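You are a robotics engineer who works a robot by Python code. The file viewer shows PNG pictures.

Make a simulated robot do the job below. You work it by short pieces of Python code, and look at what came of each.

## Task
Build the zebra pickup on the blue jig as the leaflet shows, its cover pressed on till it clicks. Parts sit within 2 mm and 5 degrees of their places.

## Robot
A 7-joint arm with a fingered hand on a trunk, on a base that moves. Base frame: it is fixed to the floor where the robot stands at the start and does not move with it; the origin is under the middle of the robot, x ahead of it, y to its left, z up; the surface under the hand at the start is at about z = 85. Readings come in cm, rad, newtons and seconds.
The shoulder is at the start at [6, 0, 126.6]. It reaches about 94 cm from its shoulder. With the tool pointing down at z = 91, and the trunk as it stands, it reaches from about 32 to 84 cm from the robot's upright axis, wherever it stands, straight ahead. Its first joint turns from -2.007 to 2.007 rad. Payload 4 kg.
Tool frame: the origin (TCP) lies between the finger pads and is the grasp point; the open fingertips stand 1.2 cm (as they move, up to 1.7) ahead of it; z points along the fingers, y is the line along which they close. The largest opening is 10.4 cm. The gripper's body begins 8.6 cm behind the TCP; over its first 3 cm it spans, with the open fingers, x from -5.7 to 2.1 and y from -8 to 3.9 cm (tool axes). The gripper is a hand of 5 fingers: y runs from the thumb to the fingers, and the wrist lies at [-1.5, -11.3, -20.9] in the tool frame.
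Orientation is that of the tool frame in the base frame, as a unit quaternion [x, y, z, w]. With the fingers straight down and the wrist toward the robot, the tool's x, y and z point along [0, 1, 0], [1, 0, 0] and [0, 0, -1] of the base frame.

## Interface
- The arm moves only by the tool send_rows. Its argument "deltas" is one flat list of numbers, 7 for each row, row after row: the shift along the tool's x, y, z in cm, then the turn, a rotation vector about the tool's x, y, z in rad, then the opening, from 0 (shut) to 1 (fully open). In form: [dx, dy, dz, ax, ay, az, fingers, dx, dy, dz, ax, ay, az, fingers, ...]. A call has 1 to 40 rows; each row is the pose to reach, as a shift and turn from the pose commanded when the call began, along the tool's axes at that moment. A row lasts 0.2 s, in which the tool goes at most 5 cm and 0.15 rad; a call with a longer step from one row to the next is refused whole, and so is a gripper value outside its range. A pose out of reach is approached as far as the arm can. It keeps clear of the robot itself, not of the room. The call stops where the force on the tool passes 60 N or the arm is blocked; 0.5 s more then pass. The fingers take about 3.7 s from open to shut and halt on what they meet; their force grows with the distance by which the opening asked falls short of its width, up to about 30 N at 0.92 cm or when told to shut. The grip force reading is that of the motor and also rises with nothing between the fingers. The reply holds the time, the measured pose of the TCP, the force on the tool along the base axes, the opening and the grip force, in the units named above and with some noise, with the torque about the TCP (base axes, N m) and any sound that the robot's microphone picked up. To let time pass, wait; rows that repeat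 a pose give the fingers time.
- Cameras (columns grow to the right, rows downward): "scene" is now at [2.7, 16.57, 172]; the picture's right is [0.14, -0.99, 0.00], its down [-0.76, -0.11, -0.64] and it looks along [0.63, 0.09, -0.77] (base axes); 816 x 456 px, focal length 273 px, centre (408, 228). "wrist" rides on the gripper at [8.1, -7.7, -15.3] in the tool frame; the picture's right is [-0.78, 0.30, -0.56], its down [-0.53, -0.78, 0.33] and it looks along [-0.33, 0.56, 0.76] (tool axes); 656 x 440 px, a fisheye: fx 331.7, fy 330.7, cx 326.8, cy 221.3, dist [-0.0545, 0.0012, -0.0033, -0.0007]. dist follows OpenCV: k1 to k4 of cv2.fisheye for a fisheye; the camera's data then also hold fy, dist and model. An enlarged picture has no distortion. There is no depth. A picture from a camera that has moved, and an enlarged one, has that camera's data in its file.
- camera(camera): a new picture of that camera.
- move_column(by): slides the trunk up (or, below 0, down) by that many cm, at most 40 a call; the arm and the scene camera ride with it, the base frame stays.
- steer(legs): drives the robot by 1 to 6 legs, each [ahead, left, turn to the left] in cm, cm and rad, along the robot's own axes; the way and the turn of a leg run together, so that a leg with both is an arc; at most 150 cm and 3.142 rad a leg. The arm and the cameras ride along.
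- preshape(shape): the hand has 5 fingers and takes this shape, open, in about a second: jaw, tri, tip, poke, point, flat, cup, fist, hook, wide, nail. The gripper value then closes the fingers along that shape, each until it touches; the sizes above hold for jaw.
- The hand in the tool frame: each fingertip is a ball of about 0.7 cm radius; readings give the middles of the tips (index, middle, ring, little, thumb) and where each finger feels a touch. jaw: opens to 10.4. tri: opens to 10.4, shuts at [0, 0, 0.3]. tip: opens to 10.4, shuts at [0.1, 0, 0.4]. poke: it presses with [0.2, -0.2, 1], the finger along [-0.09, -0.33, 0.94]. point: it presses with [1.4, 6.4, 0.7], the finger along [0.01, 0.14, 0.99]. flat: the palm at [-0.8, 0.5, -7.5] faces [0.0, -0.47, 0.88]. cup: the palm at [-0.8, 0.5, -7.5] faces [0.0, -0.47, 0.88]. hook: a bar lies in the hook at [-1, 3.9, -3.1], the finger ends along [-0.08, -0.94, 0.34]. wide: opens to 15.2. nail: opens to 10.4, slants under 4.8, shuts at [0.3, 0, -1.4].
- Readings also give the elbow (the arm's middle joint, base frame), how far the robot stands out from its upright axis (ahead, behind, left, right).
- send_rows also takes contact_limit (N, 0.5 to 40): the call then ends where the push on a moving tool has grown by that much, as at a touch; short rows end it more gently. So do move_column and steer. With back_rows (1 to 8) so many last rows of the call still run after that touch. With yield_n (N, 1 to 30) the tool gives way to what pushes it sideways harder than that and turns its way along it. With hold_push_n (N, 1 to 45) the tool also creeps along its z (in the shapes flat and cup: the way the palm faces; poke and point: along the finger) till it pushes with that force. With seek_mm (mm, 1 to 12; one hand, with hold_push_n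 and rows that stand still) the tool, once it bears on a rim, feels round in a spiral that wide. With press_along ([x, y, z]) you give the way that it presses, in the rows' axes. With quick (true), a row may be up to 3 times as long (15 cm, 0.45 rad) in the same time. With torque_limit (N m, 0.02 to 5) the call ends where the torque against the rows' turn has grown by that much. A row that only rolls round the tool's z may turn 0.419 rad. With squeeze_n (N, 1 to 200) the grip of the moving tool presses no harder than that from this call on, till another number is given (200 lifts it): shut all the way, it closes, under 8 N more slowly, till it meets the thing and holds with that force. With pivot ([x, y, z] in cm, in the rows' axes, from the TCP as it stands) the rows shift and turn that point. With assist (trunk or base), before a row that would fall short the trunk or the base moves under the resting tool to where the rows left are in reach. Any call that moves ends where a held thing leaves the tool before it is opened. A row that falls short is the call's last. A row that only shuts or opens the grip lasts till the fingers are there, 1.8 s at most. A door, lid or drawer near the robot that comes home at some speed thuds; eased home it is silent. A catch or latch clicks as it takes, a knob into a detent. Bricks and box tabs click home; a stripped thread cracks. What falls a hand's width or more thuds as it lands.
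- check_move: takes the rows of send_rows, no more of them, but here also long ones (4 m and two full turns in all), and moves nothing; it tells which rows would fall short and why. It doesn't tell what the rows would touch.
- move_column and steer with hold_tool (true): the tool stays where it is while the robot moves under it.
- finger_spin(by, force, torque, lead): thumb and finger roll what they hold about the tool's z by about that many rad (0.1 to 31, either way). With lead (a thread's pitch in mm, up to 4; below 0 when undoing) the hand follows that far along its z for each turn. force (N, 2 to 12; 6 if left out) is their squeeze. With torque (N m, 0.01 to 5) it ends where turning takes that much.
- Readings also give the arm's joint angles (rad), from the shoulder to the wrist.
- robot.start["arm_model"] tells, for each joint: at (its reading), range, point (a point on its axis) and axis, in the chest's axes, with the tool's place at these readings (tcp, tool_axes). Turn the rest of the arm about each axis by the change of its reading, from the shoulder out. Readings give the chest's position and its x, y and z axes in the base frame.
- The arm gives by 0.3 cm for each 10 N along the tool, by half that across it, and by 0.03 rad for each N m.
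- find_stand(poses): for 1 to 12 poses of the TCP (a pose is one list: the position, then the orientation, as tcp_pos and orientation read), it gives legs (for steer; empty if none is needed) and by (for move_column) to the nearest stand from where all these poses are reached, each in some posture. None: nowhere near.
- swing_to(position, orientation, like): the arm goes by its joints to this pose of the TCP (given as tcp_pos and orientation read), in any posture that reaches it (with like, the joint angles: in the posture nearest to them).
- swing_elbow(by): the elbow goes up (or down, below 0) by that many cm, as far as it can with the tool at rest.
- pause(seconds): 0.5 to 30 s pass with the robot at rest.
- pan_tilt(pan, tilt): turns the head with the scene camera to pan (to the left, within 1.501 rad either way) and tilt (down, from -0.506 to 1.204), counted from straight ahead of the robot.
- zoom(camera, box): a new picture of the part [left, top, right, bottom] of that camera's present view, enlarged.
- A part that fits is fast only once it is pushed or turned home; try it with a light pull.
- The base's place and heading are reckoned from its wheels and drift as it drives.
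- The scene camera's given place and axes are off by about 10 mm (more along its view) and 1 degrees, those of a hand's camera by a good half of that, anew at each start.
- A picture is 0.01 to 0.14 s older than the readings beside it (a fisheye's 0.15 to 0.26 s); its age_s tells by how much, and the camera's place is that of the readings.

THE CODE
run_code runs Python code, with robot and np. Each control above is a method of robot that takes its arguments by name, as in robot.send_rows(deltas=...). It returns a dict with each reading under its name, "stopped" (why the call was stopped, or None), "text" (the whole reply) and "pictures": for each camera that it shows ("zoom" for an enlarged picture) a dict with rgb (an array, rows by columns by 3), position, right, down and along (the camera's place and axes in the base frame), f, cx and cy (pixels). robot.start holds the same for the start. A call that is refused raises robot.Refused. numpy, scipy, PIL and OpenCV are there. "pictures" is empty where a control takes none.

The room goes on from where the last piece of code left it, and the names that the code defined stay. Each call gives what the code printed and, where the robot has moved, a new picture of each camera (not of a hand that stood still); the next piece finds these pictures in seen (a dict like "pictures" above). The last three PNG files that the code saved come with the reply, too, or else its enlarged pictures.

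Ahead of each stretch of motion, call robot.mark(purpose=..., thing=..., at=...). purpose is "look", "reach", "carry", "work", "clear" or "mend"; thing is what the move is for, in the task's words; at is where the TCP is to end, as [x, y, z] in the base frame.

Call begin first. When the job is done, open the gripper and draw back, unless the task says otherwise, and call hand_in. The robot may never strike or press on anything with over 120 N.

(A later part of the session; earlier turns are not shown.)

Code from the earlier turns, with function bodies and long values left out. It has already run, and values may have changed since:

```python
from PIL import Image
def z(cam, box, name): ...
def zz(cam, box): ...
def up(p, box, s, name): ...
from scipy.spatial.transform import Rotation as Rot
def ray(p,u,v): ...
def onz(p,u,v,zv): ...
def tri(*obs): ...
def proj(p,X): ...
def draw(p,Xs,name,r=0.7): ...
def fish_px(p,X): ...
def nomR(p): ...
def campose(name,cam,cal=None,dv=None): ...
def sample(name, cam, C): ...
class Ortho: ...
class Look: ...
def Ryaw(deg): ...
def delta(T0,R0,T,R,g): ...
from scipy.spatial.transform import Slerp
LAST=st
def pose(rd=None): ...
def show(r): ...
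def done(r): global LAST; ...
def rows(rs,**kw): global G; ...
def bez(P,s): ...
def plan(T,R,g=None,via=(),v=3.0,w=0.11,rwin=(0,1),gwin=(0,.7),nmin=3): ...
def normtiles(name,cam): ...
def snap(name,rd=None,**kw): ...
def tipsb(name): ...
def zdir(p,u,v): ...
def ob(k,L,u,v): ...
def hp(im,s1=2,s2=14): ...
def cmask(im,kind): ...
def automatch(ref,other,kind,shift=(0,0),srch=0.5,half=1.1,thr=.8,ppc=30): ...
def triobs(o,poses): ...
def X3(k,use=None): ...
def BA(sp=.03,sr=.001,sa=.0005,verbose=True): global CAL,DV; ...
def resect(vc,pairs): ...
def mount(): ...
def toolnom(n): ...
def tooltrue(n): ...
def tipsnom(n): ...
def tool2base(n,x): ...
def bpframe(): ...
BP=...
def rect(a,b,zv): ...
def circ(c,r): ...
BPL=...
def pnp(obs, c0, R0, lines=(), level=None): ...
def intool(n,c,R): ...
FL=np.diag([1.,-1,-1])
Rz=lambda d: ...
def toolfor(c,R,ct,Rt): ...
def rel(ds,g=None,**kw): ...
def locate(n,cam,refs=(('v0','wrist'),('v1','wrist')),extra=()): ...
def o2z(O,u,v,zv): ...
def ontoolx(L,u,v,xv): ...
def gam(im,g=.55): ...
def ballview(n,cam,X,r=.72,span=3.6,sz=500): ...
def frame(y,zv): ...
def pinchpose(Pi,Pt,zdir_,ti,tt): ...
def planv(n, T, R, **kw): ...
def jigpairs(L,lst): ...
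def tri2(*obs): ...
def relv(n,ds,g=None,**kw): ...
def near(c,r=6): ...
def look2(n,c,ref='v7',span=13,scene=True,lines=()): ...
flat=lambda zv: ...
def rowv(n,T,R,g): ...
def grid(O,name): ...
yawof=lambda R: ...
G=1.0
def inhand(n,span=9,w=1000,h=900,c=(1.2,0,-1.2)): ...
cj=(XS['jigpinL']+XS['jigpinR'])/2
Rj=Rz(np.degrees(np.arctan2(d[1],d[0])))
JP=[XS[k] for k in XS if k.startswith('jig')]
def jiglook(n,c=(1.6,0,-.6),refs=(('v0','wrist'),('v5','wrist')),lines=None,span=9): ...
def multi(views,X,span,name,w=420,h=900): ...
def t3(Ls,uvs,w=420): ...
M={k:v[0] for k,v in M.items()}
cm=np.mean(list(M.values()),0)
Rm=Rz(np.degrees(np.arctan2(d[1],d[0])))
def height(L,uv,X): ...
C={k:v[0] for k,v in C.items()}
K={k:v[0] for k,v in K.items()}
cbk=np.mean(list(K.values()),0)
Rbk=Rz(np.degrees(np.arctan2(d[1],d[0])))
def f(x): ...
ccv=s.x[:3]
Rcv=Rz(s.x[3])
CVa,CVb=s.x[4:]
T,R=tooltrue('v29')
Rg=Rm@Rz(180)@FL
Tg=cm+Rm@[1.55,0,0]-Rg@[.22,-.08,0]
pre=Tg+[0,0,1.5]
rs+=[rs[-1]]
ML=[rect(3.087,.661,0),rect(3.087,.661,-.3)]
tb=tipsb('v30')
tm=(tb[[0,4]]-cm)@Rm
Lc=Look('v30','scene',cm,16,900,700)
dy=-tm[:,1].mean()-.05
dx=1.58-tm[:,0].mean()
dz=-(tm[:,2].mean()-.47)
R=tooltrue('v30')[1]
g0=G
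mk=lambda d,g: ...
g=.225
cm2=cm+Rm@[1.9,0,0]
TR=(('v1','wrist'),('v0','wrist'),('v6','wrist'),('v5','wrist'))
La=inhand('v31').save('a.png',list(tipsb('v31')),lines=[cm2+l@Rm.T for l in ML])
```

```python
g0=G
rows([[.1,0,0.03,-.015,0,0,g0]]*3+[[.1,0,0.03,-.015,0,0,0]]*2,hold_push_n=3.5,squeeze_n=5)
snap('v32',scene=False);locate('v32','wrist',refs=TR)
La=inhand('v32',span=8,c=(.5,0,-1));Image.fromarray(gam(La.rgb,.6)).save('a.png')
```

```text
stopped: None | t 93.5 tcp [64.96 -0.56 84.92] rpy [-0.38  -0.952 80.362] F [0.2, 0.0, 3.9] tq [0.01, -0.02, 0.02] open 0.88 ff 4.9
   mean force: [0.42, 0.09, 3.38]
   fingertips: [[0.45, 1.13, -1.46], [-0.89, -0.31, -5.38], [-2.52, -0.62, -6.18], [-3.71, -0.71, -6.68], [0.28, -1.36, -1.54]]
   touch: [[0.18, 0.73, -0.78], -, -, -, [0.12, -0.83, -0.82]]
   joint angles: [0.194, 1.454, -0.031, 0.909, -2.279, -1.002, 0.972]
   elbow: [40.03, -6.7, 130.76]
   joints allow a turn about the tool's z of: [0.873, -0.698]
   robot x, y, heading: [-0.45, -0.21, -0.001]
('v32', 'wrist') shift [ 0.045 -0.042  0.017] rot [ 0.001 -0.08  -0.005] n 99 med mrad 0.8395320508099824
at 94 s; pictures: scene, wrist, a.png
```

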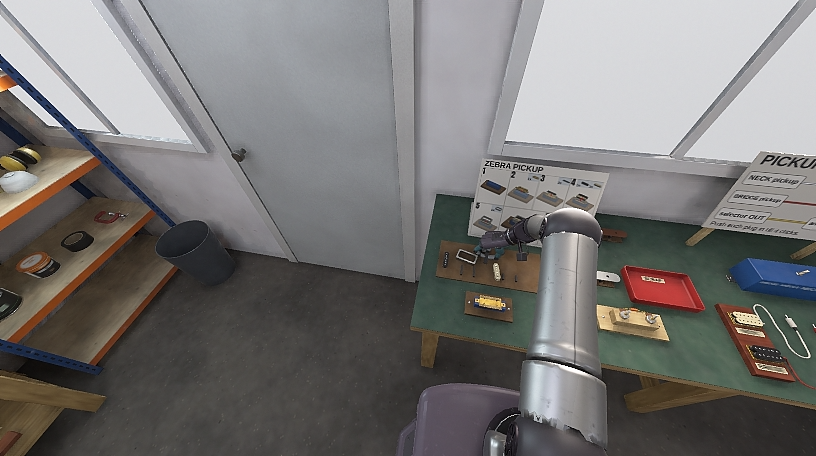

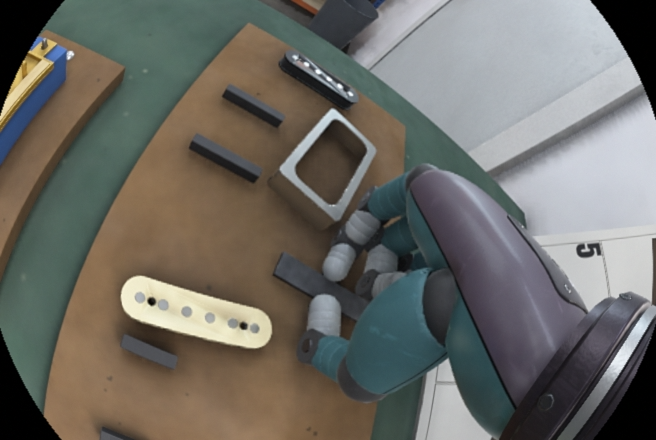

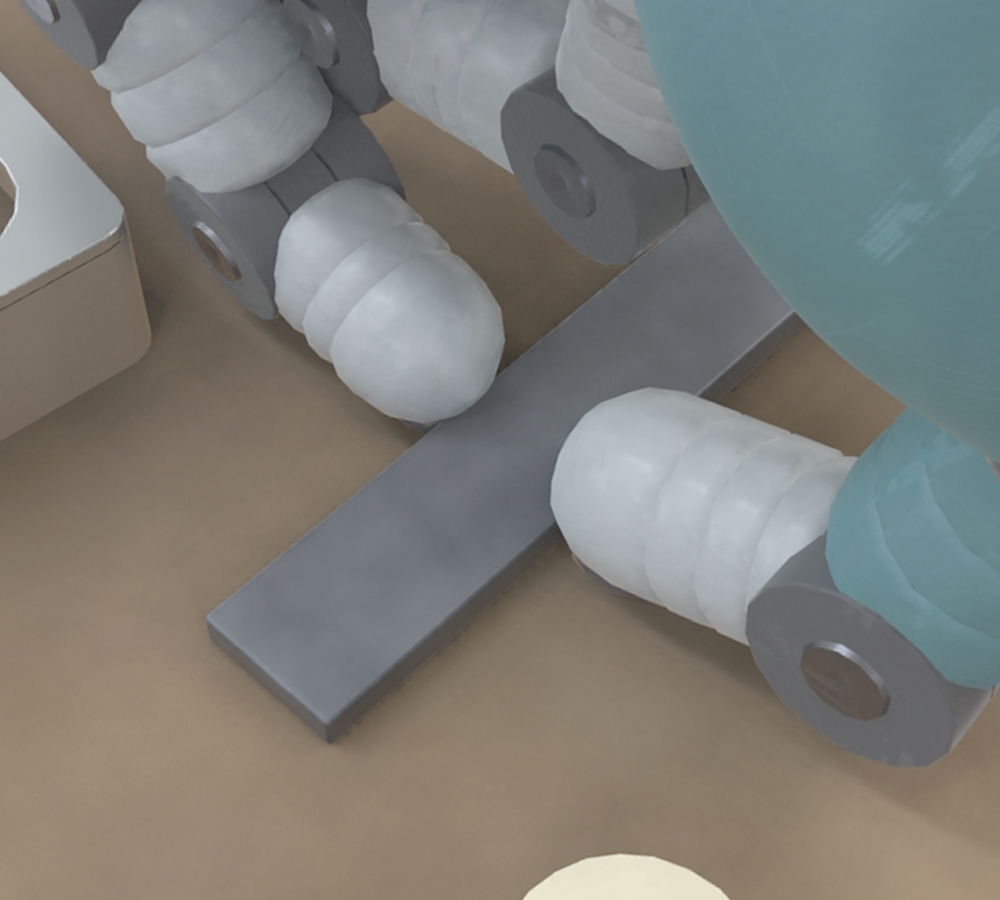

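```python
MG={'fl':(3.087,.661,0),'fr':(3.087,-.661,0),'nl':(-3.087,.661,0),'nr':(-3.087,-.661,0),'flb':(3.087,.661,-.3),'frb':(3.087,-.661,-.3),'nlb':(-3.087,.661,-.3)}
T,R=tooltrue('v32')
c32,R32=pnp([(La,MG['fr'],(206,618)),(La,MG['fl'],(329,724)),(La,MG['flb'],(330,744))],T+R@[0,0,-1],R@FL,lines=[(La,MG['fr'],MG['nr'],(700,206)),(La,MG['fl'],MG['nl'],(788,314))],level=flat(85.965))
ct,Rt=intool('v32',c32,R32);print(ct,np.degrees(Rot.from_matrix(Rt@FL).as_rotvec()))
cmj=cj+[0,0,.015]
Tt,Rtt=toolfor(cmj+[0,0,2.1],Rj,ct,Rt)
robot.mark(purpose='carry',thing='magnet',at=(Tt-[0,0,2.1]).round(2).tolist())
def path(n,P,R1,g,N,rwin=(0,1),s0=.0):
    T,R=tooltrue(n);sl=Slerp([0,1],Rot.from_matrix([R,R1]));rs=[]
    def tr(x,a=.25):
        x=np.clip(x,0,1);v=1/(1-a)
        return v*x*x/(2*a) if x<a else (1-v*(1-x)**2/(2*a) if x>1-a else v*(x-a/2))
    for i in range(1,N+1):
        x=i/N;s=(1-s0)*(x*x*(3-2*x))+s0*np.sin(x*np.pi/2)
        rs.append(rowv(n,bez([T]+list(P),s),sl(tr((x-rwin[0])/(rwin[1]-rwin[0]))).as_matrix(),g(x) if callable(g) else g))
    d=np.diff(np.vstack([np.zeros(7),rs]),axis=0);print('max step',np.linalg.norm(d[:,:3],axis=1).max(),np.linalg.norm(d[:,3:6],axis=1).max())
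    return rs
rs=path('v32',[T+[0,0,4],T+[0,0,7],Tt+[3,0,3],Tt+[0,0,1.5],Tt],Rtt,0,18,rwin=(.16,.97),s0=.35)
print(np.round([R@np.array(r[:3]) for r in rs],1))
rows(rs+[rs[-1]])
La,Lb=jiglook('v33',c=(.8,0,0));T,R=tooltrue('v33')
La.rgb=gam(La.rgb,.8);La.save('a.png',JP[:2],lines=[cj+l@Rj.T for l in BPL]+[T+(ct+ML[0]@Rt.T)@R.T]);
```

```text
pnp res [ 0.3 -0.2 -1.   0.3  0.8 -0.1 -0.3  0.2 -0.1  0.2  0. ] sd [0.02  0.021 0.047] [0.278 0.277 0.183]
[ 0.106 -0.165 -1.088] [ 0.848  0.459 -0.333]
max step 2.6885959446687133 0.13235481059186677
[[ -0.   -0.    0.7]
 [ -0.1  -0.    1.6]
 [ -0.4  -0.    2.6]
 [ -1.   -0.    3.6]
 [ -2.2  -0.1   4.5]
 [ -3.9  -0.1   5.4]
 [ -6.1  -0.2   6. ]
 [ -8.7  -0.3   6.5]
 [-11.4  -0.3   6.8]
 [-13.9  -0.4   6.9]
 [-16.   -0.5   6.8]
 [-17.5  -0.5   6.5]
 [-18.6  -0.5   6.2]
 [-19.2  -0.5   5.9]
 [-19.5  -0.6   5.6]
 [-19.6  -0.6   5.3]
 [-19.6  -0.6   5.2]
 [-19.6  -0.6   5.1]]
stopped: None | t 97.8 tcp [45.17 -1.05 89.9 ] rpy [-0.143 -0.814 -2.754] F [0.2, -0.3, 0.2] tq [-0.02, -0.01, -0.03] open 0.83 ff 5.1
   fingertips: [[0.3, 0.96, -1.45], [-0.76, -0.18, -5.69], [-2.47, -0.61, -6.39], [-3.67, -0.6, -6.84], [0.28, -1.36, -1.54]]
   touch: [[-0.09, 0.5, -0.81], -, -, -, [-0.02, -0.87, -0.7]]
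   joint angles: [0.099, 0.991, 0.026, 2.203, -0.007, -0.712, -0.038]
   elbow: [35.11, -2.75, 145.78]
   joints allow a turn about the tool's z of: [5.934, -5.934]
   robot x, y, heading: [-0.45, -0.21, -0.001]
('v33', 'wrist') shift [-0.017 -0.085 -0.073] rot [ 0.089  0.035 -0.034] n 243 med mrad 0.7640605993654388
('v33', 'scene') shift [0.012 0.002 0.024] rot [0.008 0.008 0.016] n 146 med mrad 0.14168405960221062
at 98 s; pictures: scene, wrist, b.png, a.png
```

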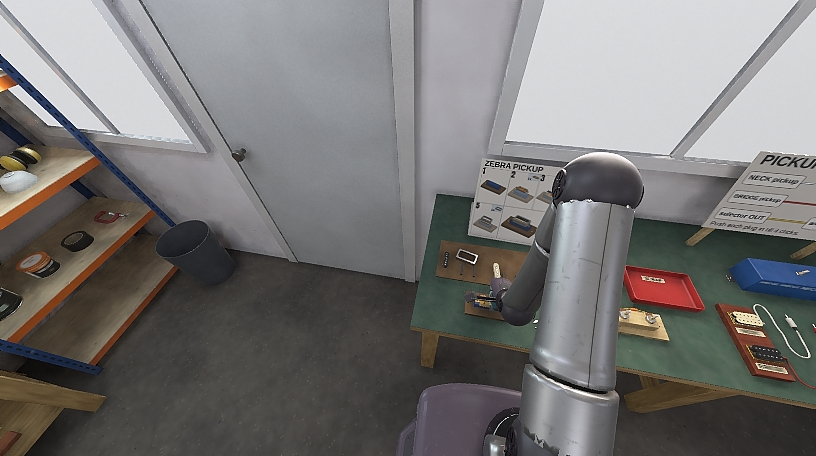

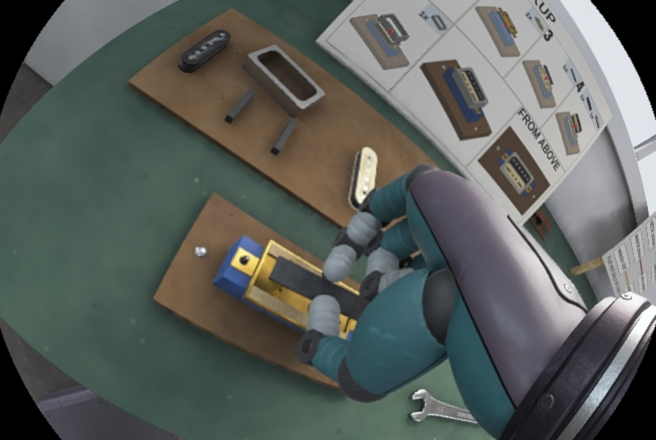

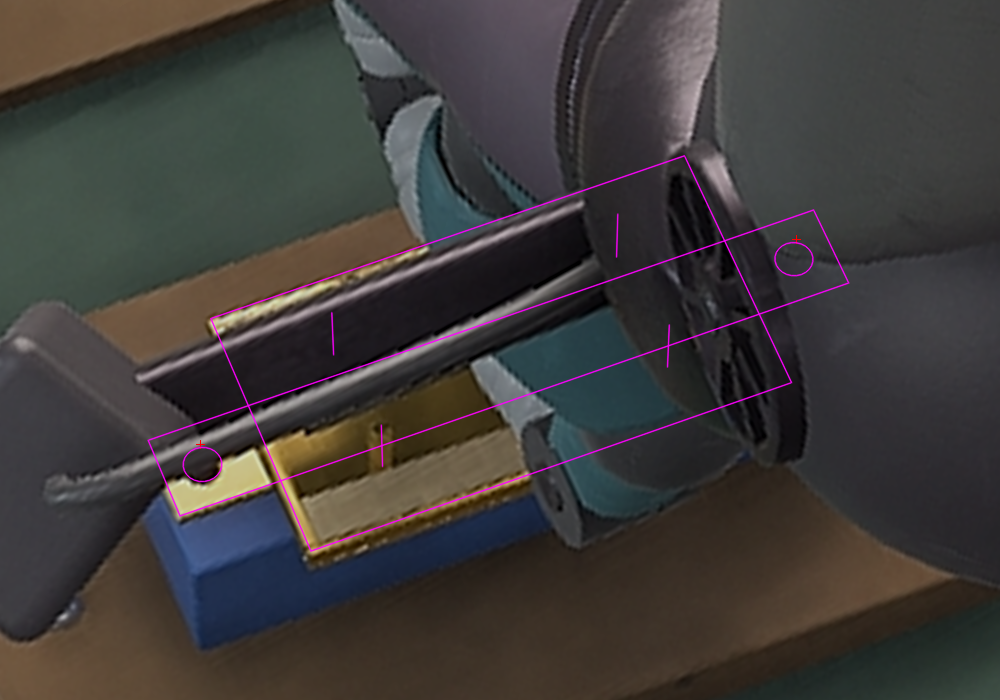

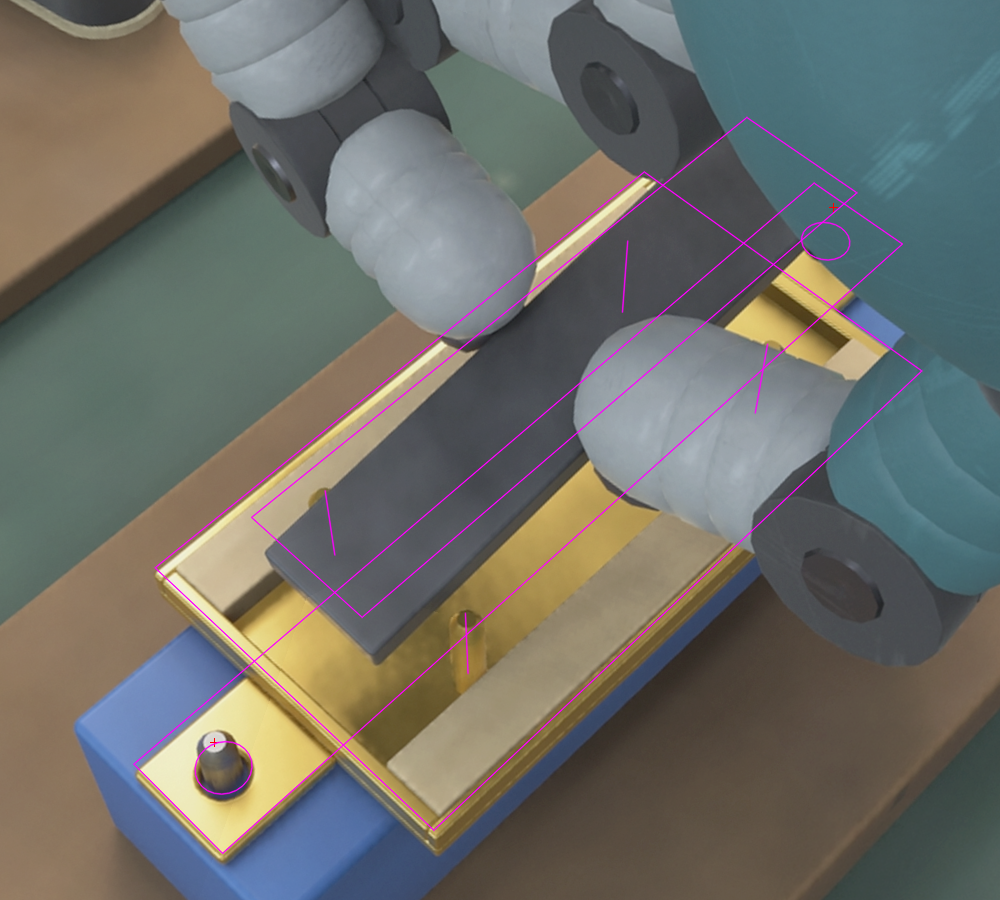

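```python
L33=La
cp,Rp=pnp([(La,BP[k],uv) for k,uv in [('hf',(224,773)),('cfl',(434,837)),('cfr',(154,573)),('cnr',(645,176)),('efr',(137,770)),('efl',(223,857)),('pfl',(466,618))]],cj,Rj,level=flat(88.96));print((cp-cj)@Rj,yawof(Rp))
Lm=inhand('v33',span=6.5,w=1200,h=1100,c=(.5,0,-.8));Image.fromarray(gam(Lm.rgb,.5)).save('a.png')
Image.fromarray(np.dstack([inhand('v32').rgb[...,1]]+[inhand('v33').rgb[...,1]]*2)).save('b.png')
```

```text
pnp res [ 0.2 -0.1  0.4 -1.4  1.7 -0.1 -0.3 -0.1 -2.4 -0.7  0.2  1.7  0.2  0.6 -0.3 -0.4  0.2] sd [0.015 0.011 0.031] [0.2   0.239 0.124]
[ 0.022  0.034 -0.029] 87.70555856634476
at 98 s; pictures: a.png, b.png
```

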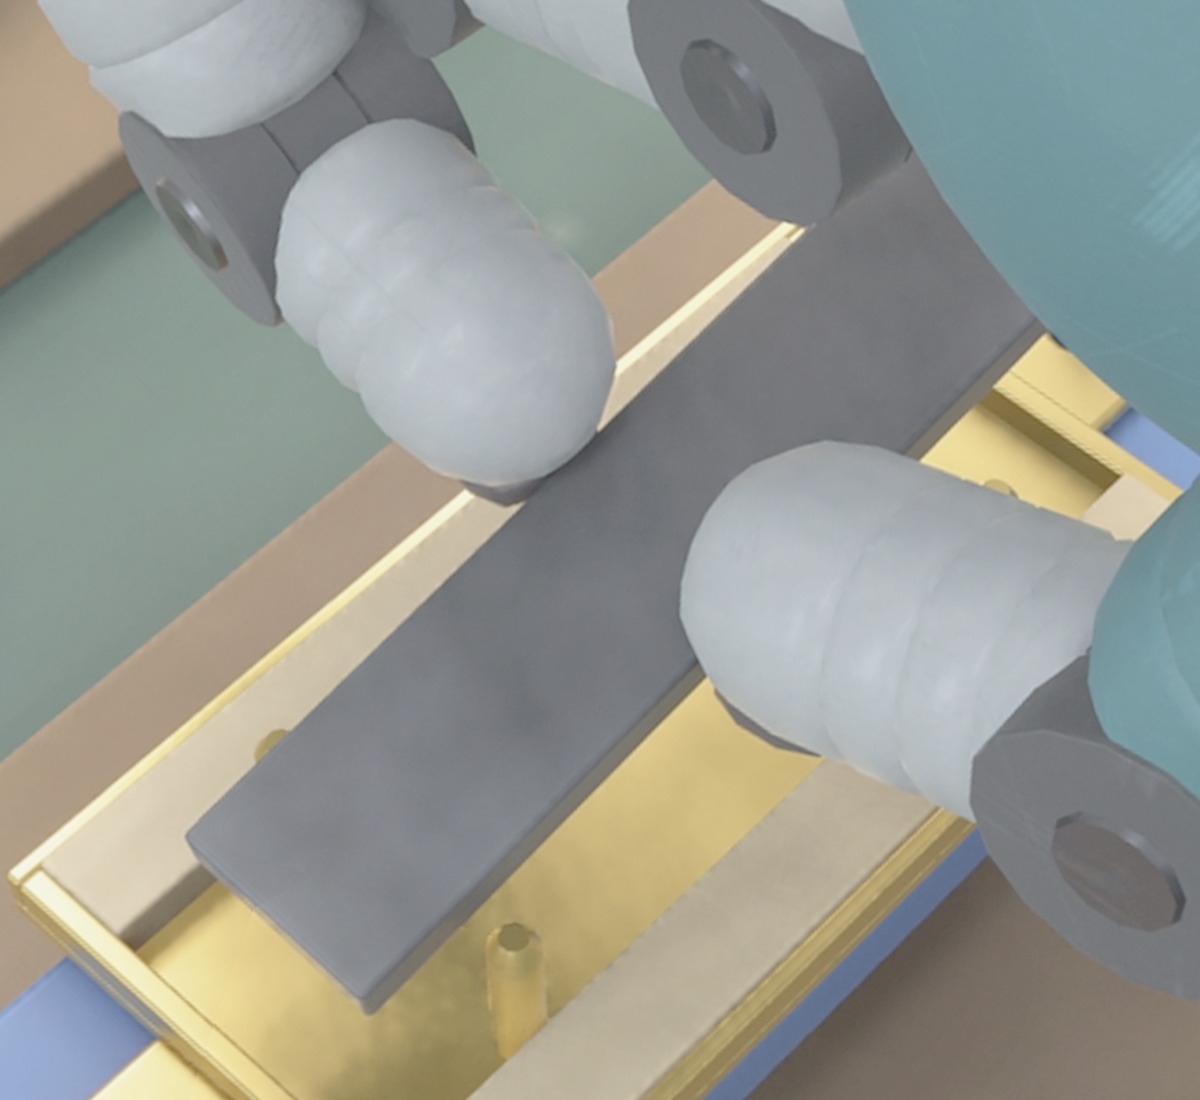

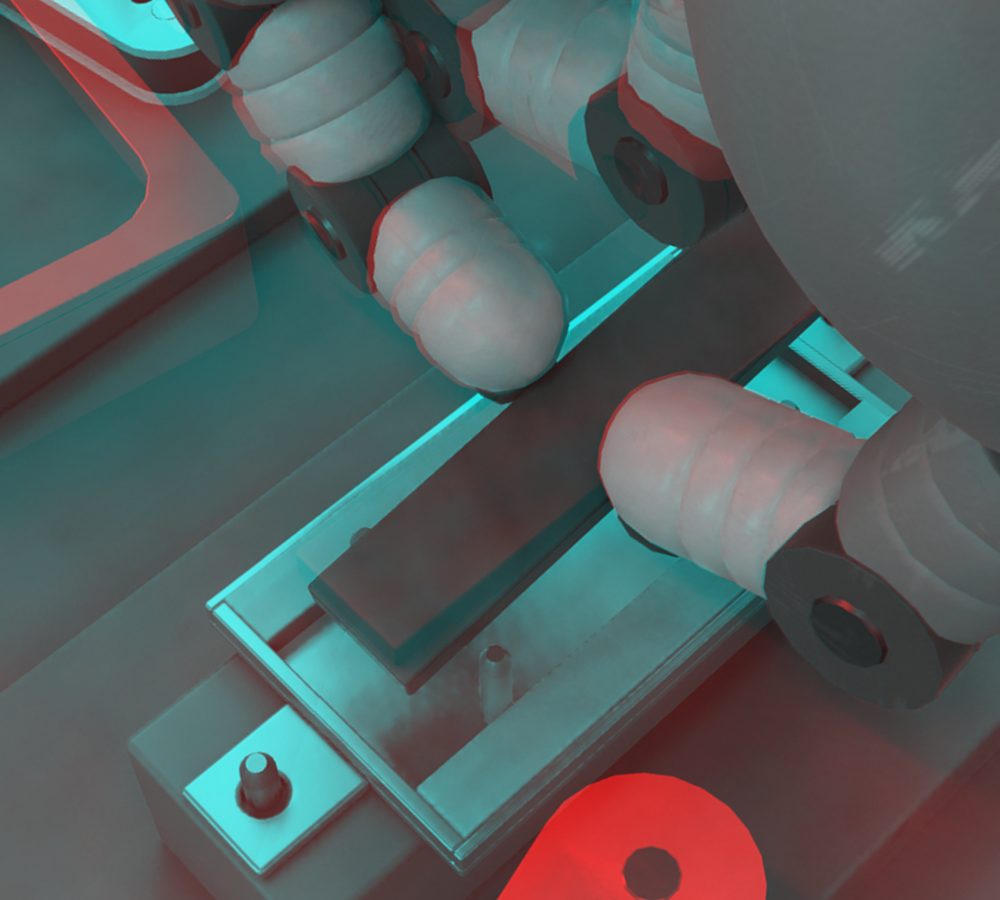

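```python
def pivotprior(n,pm,xy,w=60):
    def f(c,R_):
        a,b=intool(n,c,R_);p=a+b@np.array(pm);return [(p[0]-xy[0])*w,(p[1]-xy[1])*w]
    return f
o=[(Lm,MG['fr'],(184,838)),(Lm,MG['fl'],(362,1001)),(Lm,MG['flb'],(370,1016))];ln=[(Lm,MG['fr'],MG['nr'],(804,230)),(Lm,MG['fr'],MG['nr'],(520,509)),(Lm,MG['fl'],MG['nl'],(1032,316)),(Lm,MG['fl'],MG['nl'],(693,661)),(Lm,MG['flb'],MG['nlb'],(1043,333)),(Lm,MG['flb'],MG['nlb'],(704,678))]
for lv in(None,pivotprior('v33',[-.1,0,-.15],[.0,-.2])):
    c33,R33=pnp(o,T+R@ct,R@Rt,lines=ln,level=lv)
    a,b=intool('v33',c33,R33);print(a,np.degrees(Rot.from_matrix(b@FL).as_rotvec()),'| in plate',(c33-cp)@Rj,np.degrees(Rot.from_matrix(Rj.T@R33).as_rotvec()))
```

```text
pnp res [ 0.6 -0.6 -1.  -1.2  0.6  1.9  0.3 -0.2  0.6  0.6 -1.1 -0.3] sd [0.044 0.033 0.103] [1.045 1.15  0.449]
[ 0.126 -0.239 -1.035] [ -1.953 -10.136   0.149] | in plate [-0.084  0.168  1.945] [-2.522 10.254 -0.687]
pnp res [ 0.5 -0.5 -0.8 -1.2  0.2  1.9  0.6 -0.1  0.6  0.7 -1.5 -0.7 -0.6 -0.8] sd [0.018 0.014 0.044] [1.003 0.824 0.407]
[ 0.114 -0.219 -0.986] [-2.36  -9.849 -0.001] | in plate [-0.097  0.147  1.898] [-2.93   9.97  -0.535]
at 98 s; pictures: none, as the robot has not moved
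```

```python
def movej(n,ds,pv,yaw=0,rot=None,g=None,**kw):
    # shifts in the jig's axes, with a small turn about the point pv
    T,R=tooltrue(n);A=Rj@Rot.from_rotvec(np.radians([0,0,yaw] if rot is None else rot)).as_matrix()@Rj.T
    return rows([rowv(n,pv+A@(T-pv)+Rj@np.array(d,float),A@R,G if g is None else g) for d in ds],**kw)
movej('v33',[[.11,-.15,-.15],[.11,-.15,-.4],[.11,-.15,-.7],[.11,-.15,-1.0],[.11,-.15,-1.1]],c33,yaw=.5,contact_limit=2.5)
snap('v34',scene=False);locate('v34','wrist',refs=(('v33','wrist'),))
ct,Rt=intool('v33',c33,R33);T,R=tooltrue('v34');print((T+R@ct-cp)@Rj,np.degrees(Rot.from_matrix(Rj.T@R@Rt).as_rotvec()))
La=inhand('v34',c=(.5,0,-.6));La.rgb=gam(La.rgb,.7);La.save('a.png',JP[:2],lines=[cp+l@Rj.T for l in BPL[:1]]+[T+(ct+ML[0]@Rt.T)@R.T]);
```

```text
stopped: None | t 99.1 tcp [45.42 -0.81 88.86] rpy [-0.229 -0.734 -2.267] F [0.0, -1.0, -0.6] tq [-0.01, -0.01, 0.0] open 0.83 ff 4.7
   fingertips: [[0.3, 0.96, -1.45], [-0.76, -0.18, -5.69], [-2.47, -0.61, -6.39], [-3.67, -0.6, -6.84], [0.28, -1.36, -1.54]]
   touch: [[-0.13, 0.48, -0.79], -, -, -, [-0.08, -0.82, -0.69]]
   joint angles: [0.096, 1.026, 0.026, 2.178, -0.01, -0.723, -0.042]
   elbow: [36.05, -2.93, 144.9]
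   joints allow a turn about the tool's z of: [5.934, -5.76]
   robot x, y, heading: [-0.45, -0.21, -0.001]
('v34', 'wrist') shift [-0.117 -0.056  0.095] rot [-0.044  0.105 -0.001] n 164 med mrad 0.6359426657315044
[ 0.094 -0.049  1.011] [-2.95  10.026  0.029]
at 99 s; pictures: scene, wrist, a.png
```

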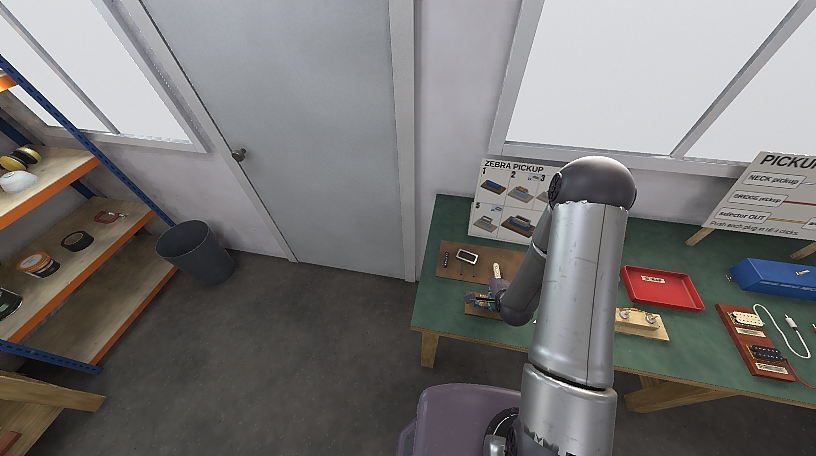

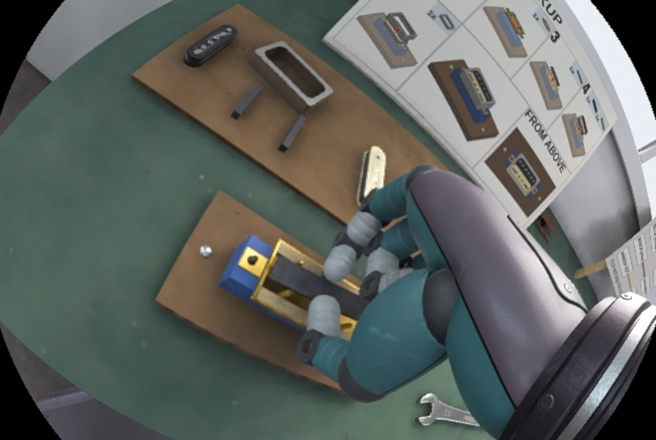

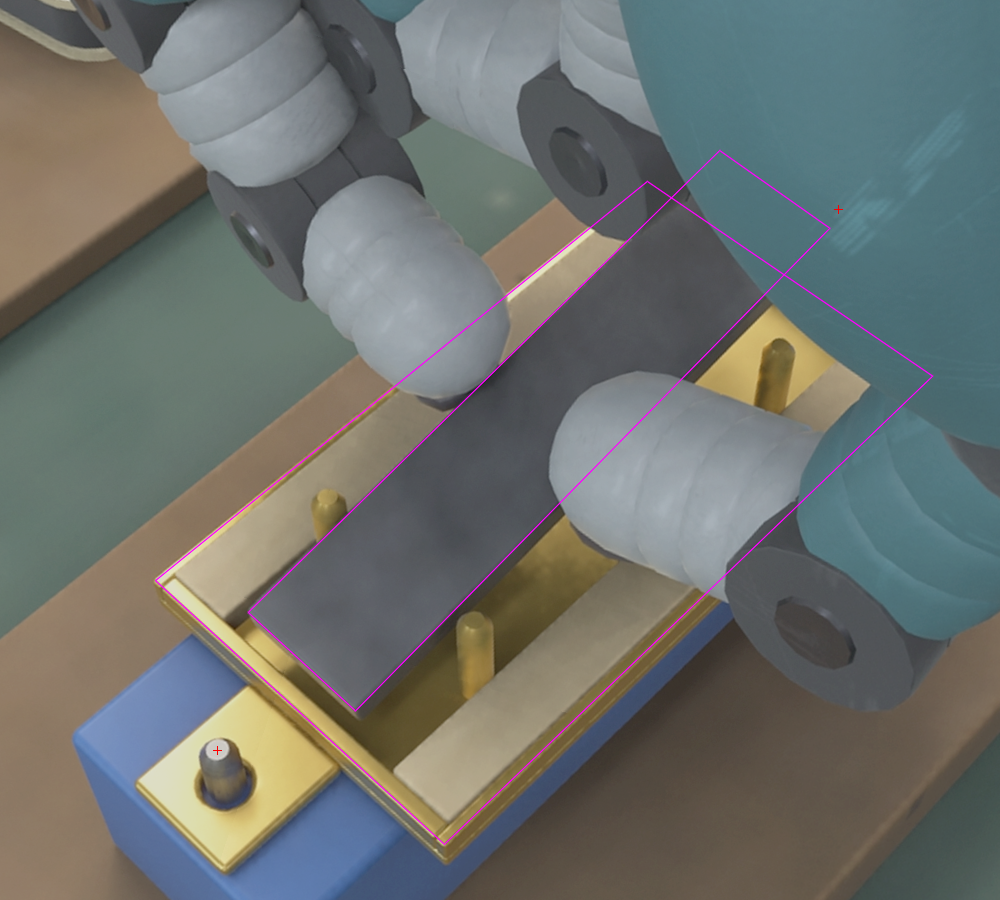

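```python
movej('v34',[[-.04,.04,-.15],[-.04,.04,-.4],[-.04,.04,-.6],[-.04,.04,-.78],[-.04,.04,-.92],[-.04,.04,-.95]],c33,contact_limit=5)
snap('v35',scene=False);locate('v35','wrist',refs=(('v33','wrist'),))
T,R=tooltrue('v35');print((T+R@ct-cp)@Rj)
La=inhand('v35',c=(.5,0,-.6));La.rgb=gam(La.rgb,.7);La.save('a.png',JP[:2],lines=[cp+l@Rj.T for l in BPL[:1]+ML[:1]]);
```

```text
stopped: stopped in row 6: the force on the tool changed by as much as was asked; the commanded pose now lies on the row's line, as far along as the tool got | t 100.7 tcp [45.4  -1.04 88.37] rpy [-0.232 -0.572 -2.268] F [0.5, -0.6, -0.2] tq [0.01, -0.03, 0.03] open 0.88 ff 5.5
   fingertips: [[0.3, 0.96, -1.45], [-0.76, -0.18, -5.69], [-2.47, -0.61, -6.39], [-3.67, -0.6, -6.84], [0.28, -1.36, -1.54]]
   touch: [[-0.08, 0.52, -0.93], -, -, -, [-0.07, -0.98, -0.8]]
   joint angles: [0.101, 1.045, 0.024, 2.169, -0.019, -0.731, -0.04]
   elbow: [36.07, -3.1, 144.03]
   joints allow a turn about the tool's z of: [5.934, -5.76]
   robot x, y, heading: [-0.45, -0.21, -0.001]
   stopped in row 6: the force on the tool changed by as much as was asked; the commanded pose now lies on the row's line, as far along as the tool got
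('v35', 'wrist') shift [ 0.124 -0.025 -0.157] rot [ 0.105  0.057 -0.016] n 154 med mrad 0.5951652103442129
[-0.046 -0.134  0.287]
at 101 s; pictures: scene, wrist, a.png
```

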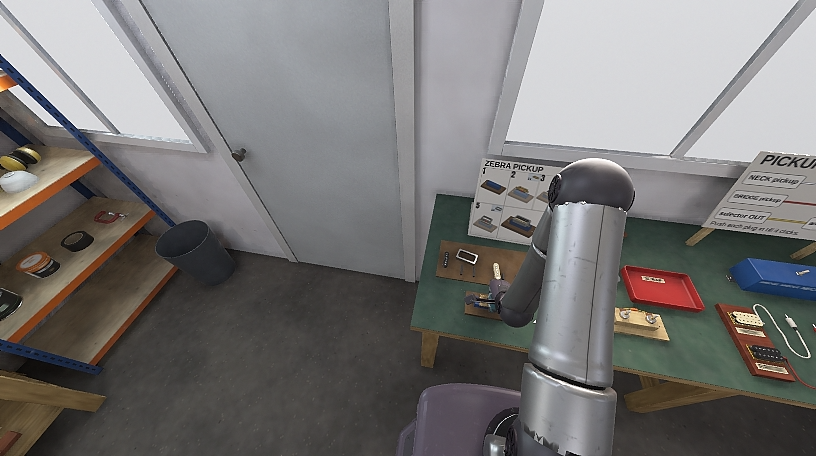

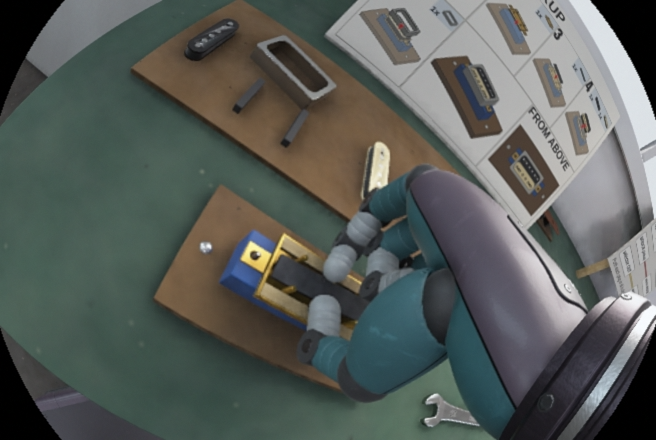

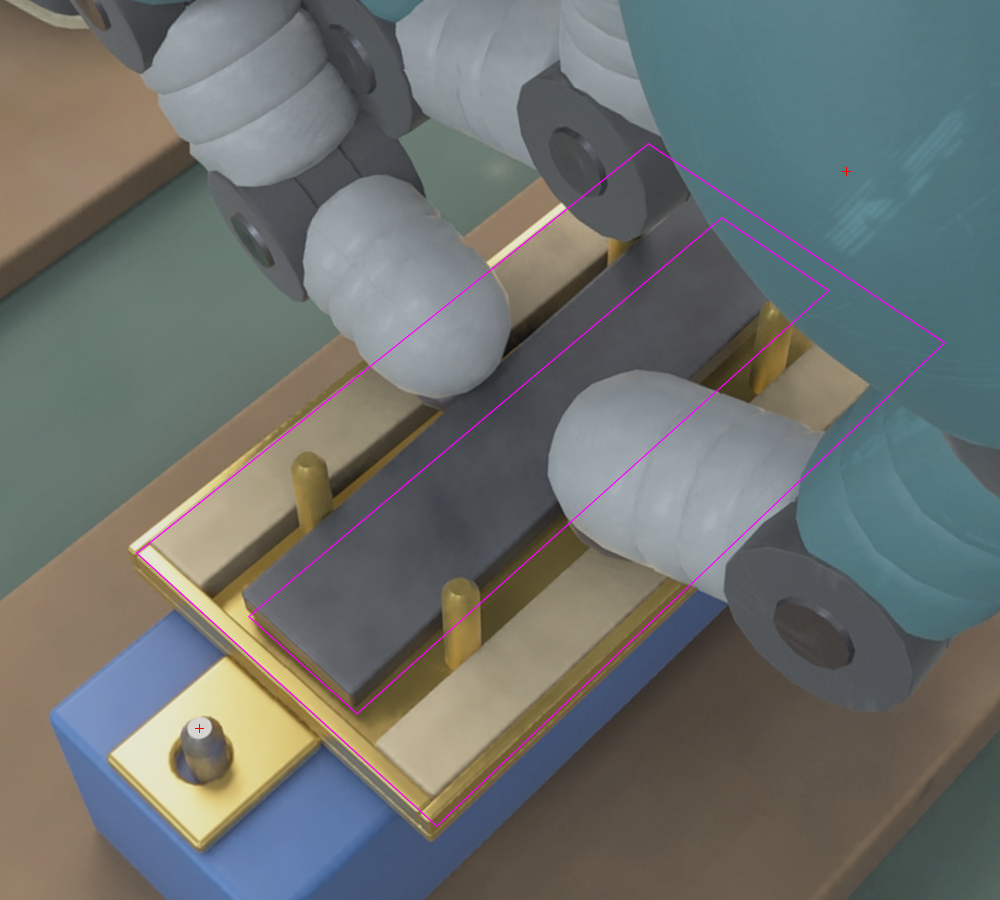

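```python
T,R=tooltrue('v35')
mj=lambda d,g:rowv('v35',T+Rj@np.array(d,float),R,g)
rows([mj([.08,.05,-.05],0),mj([.08,.05,-.12],0),mj([.08,.05,-.12],0)])
robot.mark(purpose='clear',thing='magnet',at=(T+[0,0,2]).round(2).tolist())
rows([mj([0,0,0],.2),mj([0,0,.2],.2),mj([0,0,.8],.2),mj([0,0,1.5],.2),mj([0,0,2.0],.2)],squeeze_n=200)
snap('v36',scene=False);locate('v36','wrist',refs=(('v33','wrist'),))
La=Look('v36','wrist',cp,9.5,1000,900);La.rgb=gam(La.rgb,.7);La.save('a.png',JP[:2]);
```

```text
stopped: None | t 101.4 tcp [45.33 -0.98 88.29] rpy [-0.229 -0.734 -2.267] F [0.3, -1.1, 3.5] tq [0.04, -0.06, 0.02] open 0.88 ff 4.9
   fingertips: [[0.3, 0.96, -1.45], [-0.76, -0.18, -5.69], [-2.61, -0.51, -6.39], [-3.67, -0.6, -6.84], [0.26, -1.45, -1.52]]
   touch: [[0.06, 0.85, -0.84], -, -, -, [0.0, -0.89, -0.86]]
   joint angles: [0.099, 1.049, 0.024, 2.173, -0.016, -0.738, -0.04]
   elbow: [36.21, -2.73, 143.95]
   joints allow a turn about the tool's z of: [5.934, -5.76]
   robot x, y, heading: [-0.45, -0.21, -0.001]
stopped: None | t 104.0 tcp [45.3  -0.76 90.09] rpy [-0.232 -0.572 -2.268] F [0.0, 0.1, -0.5] tq [-0.01, -0.05, 0.03] open 2.04 ff 0.0
   fingertips: [[0.21, 1.74, -1.48], [-0.82, -0.37, -4.7], [-2.52, -0.69, -5.39], [-3.56, -0.8, -6.18], [0.21, -1.83, -1.45]]
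   joint angles: [0.094, 0.984, 0.026, 2.203, -0.01, -0.703, -0.04]
   elbow: [34.91, -2.68, 145.95]
   joints allow a turn about the tool's z of: [5.934, -5.934]
   robot x, y, heading: [-0.45, -0.21, -0.001]
('v36', 'wrist') shift [-0.164  0.019 -0.101] rot [ 0.012 -0.104 -0.017] n 172 med mrad 0.5274944756701656
at 104 s; pictures: scene, wrist, a.png
```

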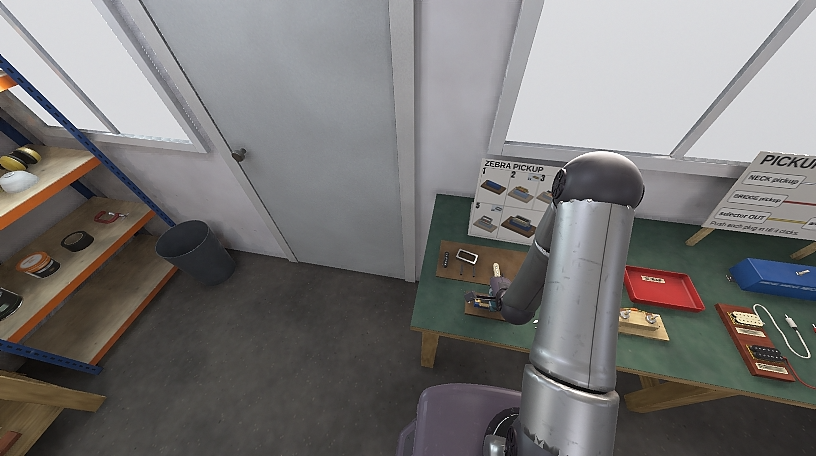

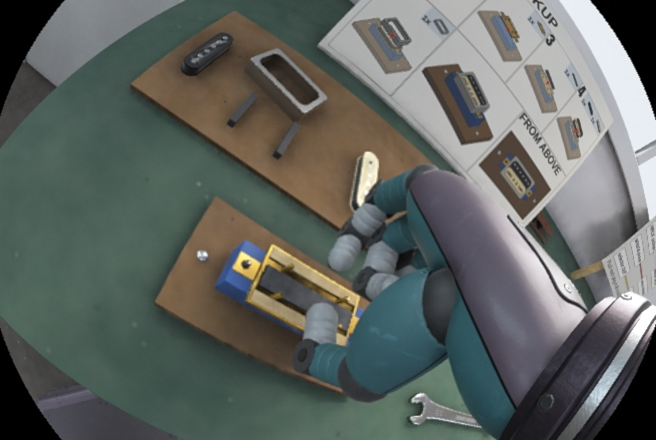

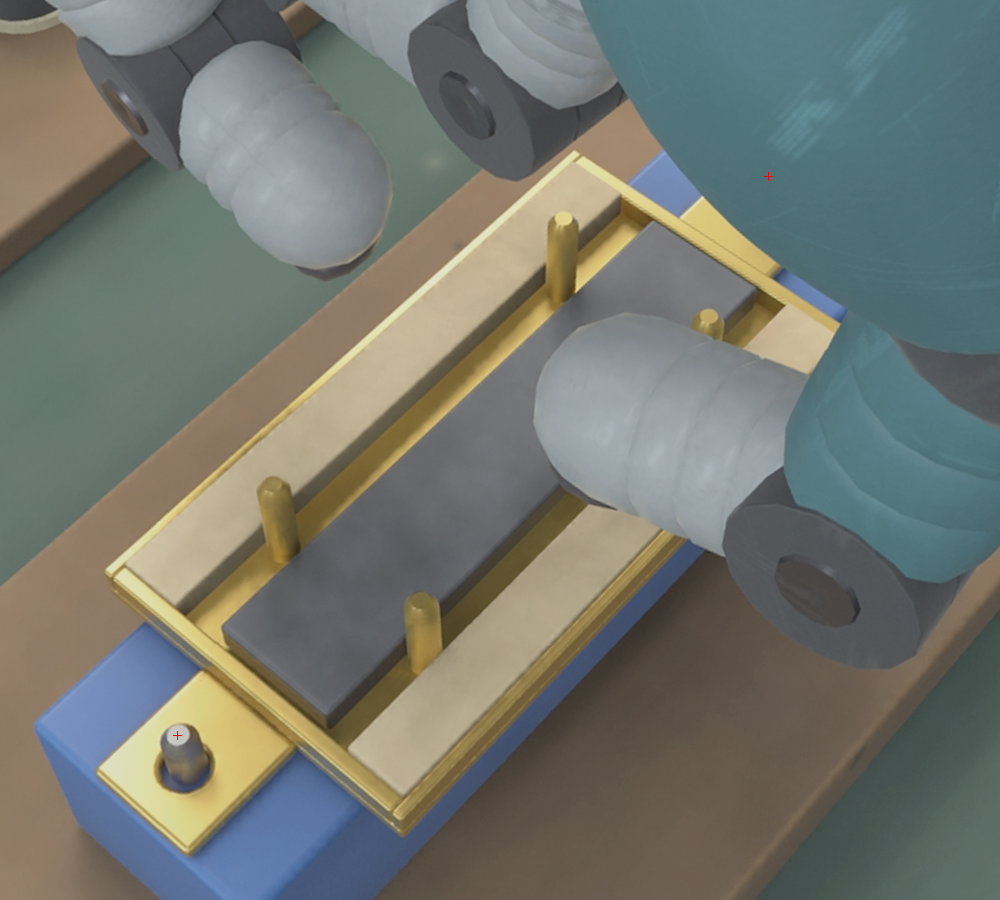

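```python
cp,Rp=pnp([(La,BP[k],uv) for k,uv in [('hf',(184,763)),('cfl',(399,822)),('cfr',(105,571)),('cnr',(574,151)),('efr',(97,772)),('efl',(188,851)),('pfl',(421,601)),('pfr',(273,484)),('pnr',(562,218)),('pnl',(709,316))]],cj,Rj,level=flat(88.96));print('plate',(cp-cj)@Rj,yawof(Rp))
c_,R_=pnp([(La,MG[k],uv) for k,uv in [('fr',(221,628)),('fl',(327,716)),('nr',(652,221)),('nl',(758,289))]],cp,Rj);print('magnet',(c_-cp)@Rp,np.degrees(Rot.from_matrix(Rp.T@R_).as_rotvec()))
T,R=tooltrue('v36')
Rg=Rbk@Rz(180)@FL
Tg=cbk-Rg@[.08,-.1,0];Tg[2]=85.0
robot.mark(purpose='reach',thing='black bobbin',at=Tg.round(2).tolist())
pre=Tg+[0,0,1.6]
rs=path('v36',[T+[1,1,3],pre+[-2,-2,6],pre+[0,0,2.5],pre],Rg,.245,18,rwin=(0,.95))
print(robot.check_move(deltas=[float(x) for r in rs for x in r])['text'])
rows(rs+[rs[-1]])
def stad(zv,a=2.435,r=.875):
    t=np.linspace(-np.pi/2,np.pi/2,13);h=np.stack([a+r*np.cos(t),r*np.sin(t),zv+0*t],1);return np.vstack([h,h*[-1,-1,1],h[:1]])
BL=[stad(0),stad(-1.02),circ([2,0,0],.185),circ([-2,0,0],.185)]
snap('v37');locate('v37','wrist',refs=TR);locate('v37','scene',refs=[('v0','scene')])
La=Look('v37','wrist',cbk,11,1100,900).save('a.png',list(tipsb('v37'))+list(K.values()),lines=[cbk+l@Rbk.T for l in BL]+[ccv+rect(CVa,CVb,0)@Rcv.T])
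Lb=Look('v37','scene',cbk,14,900,700).save('b.png',list(tipsb('v37')))
print('tips in bobbin',(tipsb('v37')[[0,4]]-cbk)@Rbk)
```

```text
pnp res [ 1.   4.3  0.8 -3.6 -0.1 -0.6  0.4 -1.5 -2.7 -3.4  0.8  2.1 -0.  -0.6  0.5  0.7  0.8  1.9 -1.6  1.   1.  -0.8  0.3] sd [0.012 0.01  0.024] [0.19  0.226 0.107]
plate [0.058 0.017 0.014] 88.02260634389151
pnp res [-0.5 -0.1  0.5  0.1  1.1  0.3 -1.  -0.3] sd [0.051 0.053 0.124] [0.925 1.139 0.39 ]
magnet [-0.008  0.08   0.069] [ 0.535 -0.274  0.073]
max step 2.847725646047954 0.12193417879809912
every row is in reach
fingertips at the last pose, as now bent (base frame): [[60.9, 16.0, 88.2], [61.8, 13.8, 91.5], [63.5, 13.4, 92.3], [64.6, 13.2, 93.0], [60.6, 12.4, 88.3]]
stopped: None | t 107.8 tcp [61.03 14.28 86.83] rpy [ 0.229  0.005 87.365] F [1.0, -0.3, -0.5] tq [-0.01, 0.02, 0.02] open 2.5 ff 0.0
   fingertips: [[0.19, 2.04, -1.39], [-0.82, -0.37, -4.7], [-2.52, -0.69, -5.39], [-3.56, -0.8, -6.18], [0.41, -2.11, -1.47]]
   joint angles: [0.525, 1.765, 1.274, 1.141, -0.995, 0.88, -1.197]
   elbow: [35.49, -16.83, 120.02]
   joints allow a turn about the tool's z of: [0.524, -1.396]
   robot x, y, heading: [-0.45, -0.21, -0.001]
('v37', 'wrist') shift [ 0.031 -0.083  0.007] rot [0.04  0.002 0.011] n 163 med mrad 1.1464828624888825
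('v37', 'scene') shift [ 0.028 -0.085  0.066] rot [0.059 0.025 0.036] n 187 med mrad 0.23300591469033893
tips in bobbin [[-0.198  2.245  1.463]
 [-0.421 -1.904  1.554]]
at 108 s; pictures: scene, wrist, a.png, b.png
```

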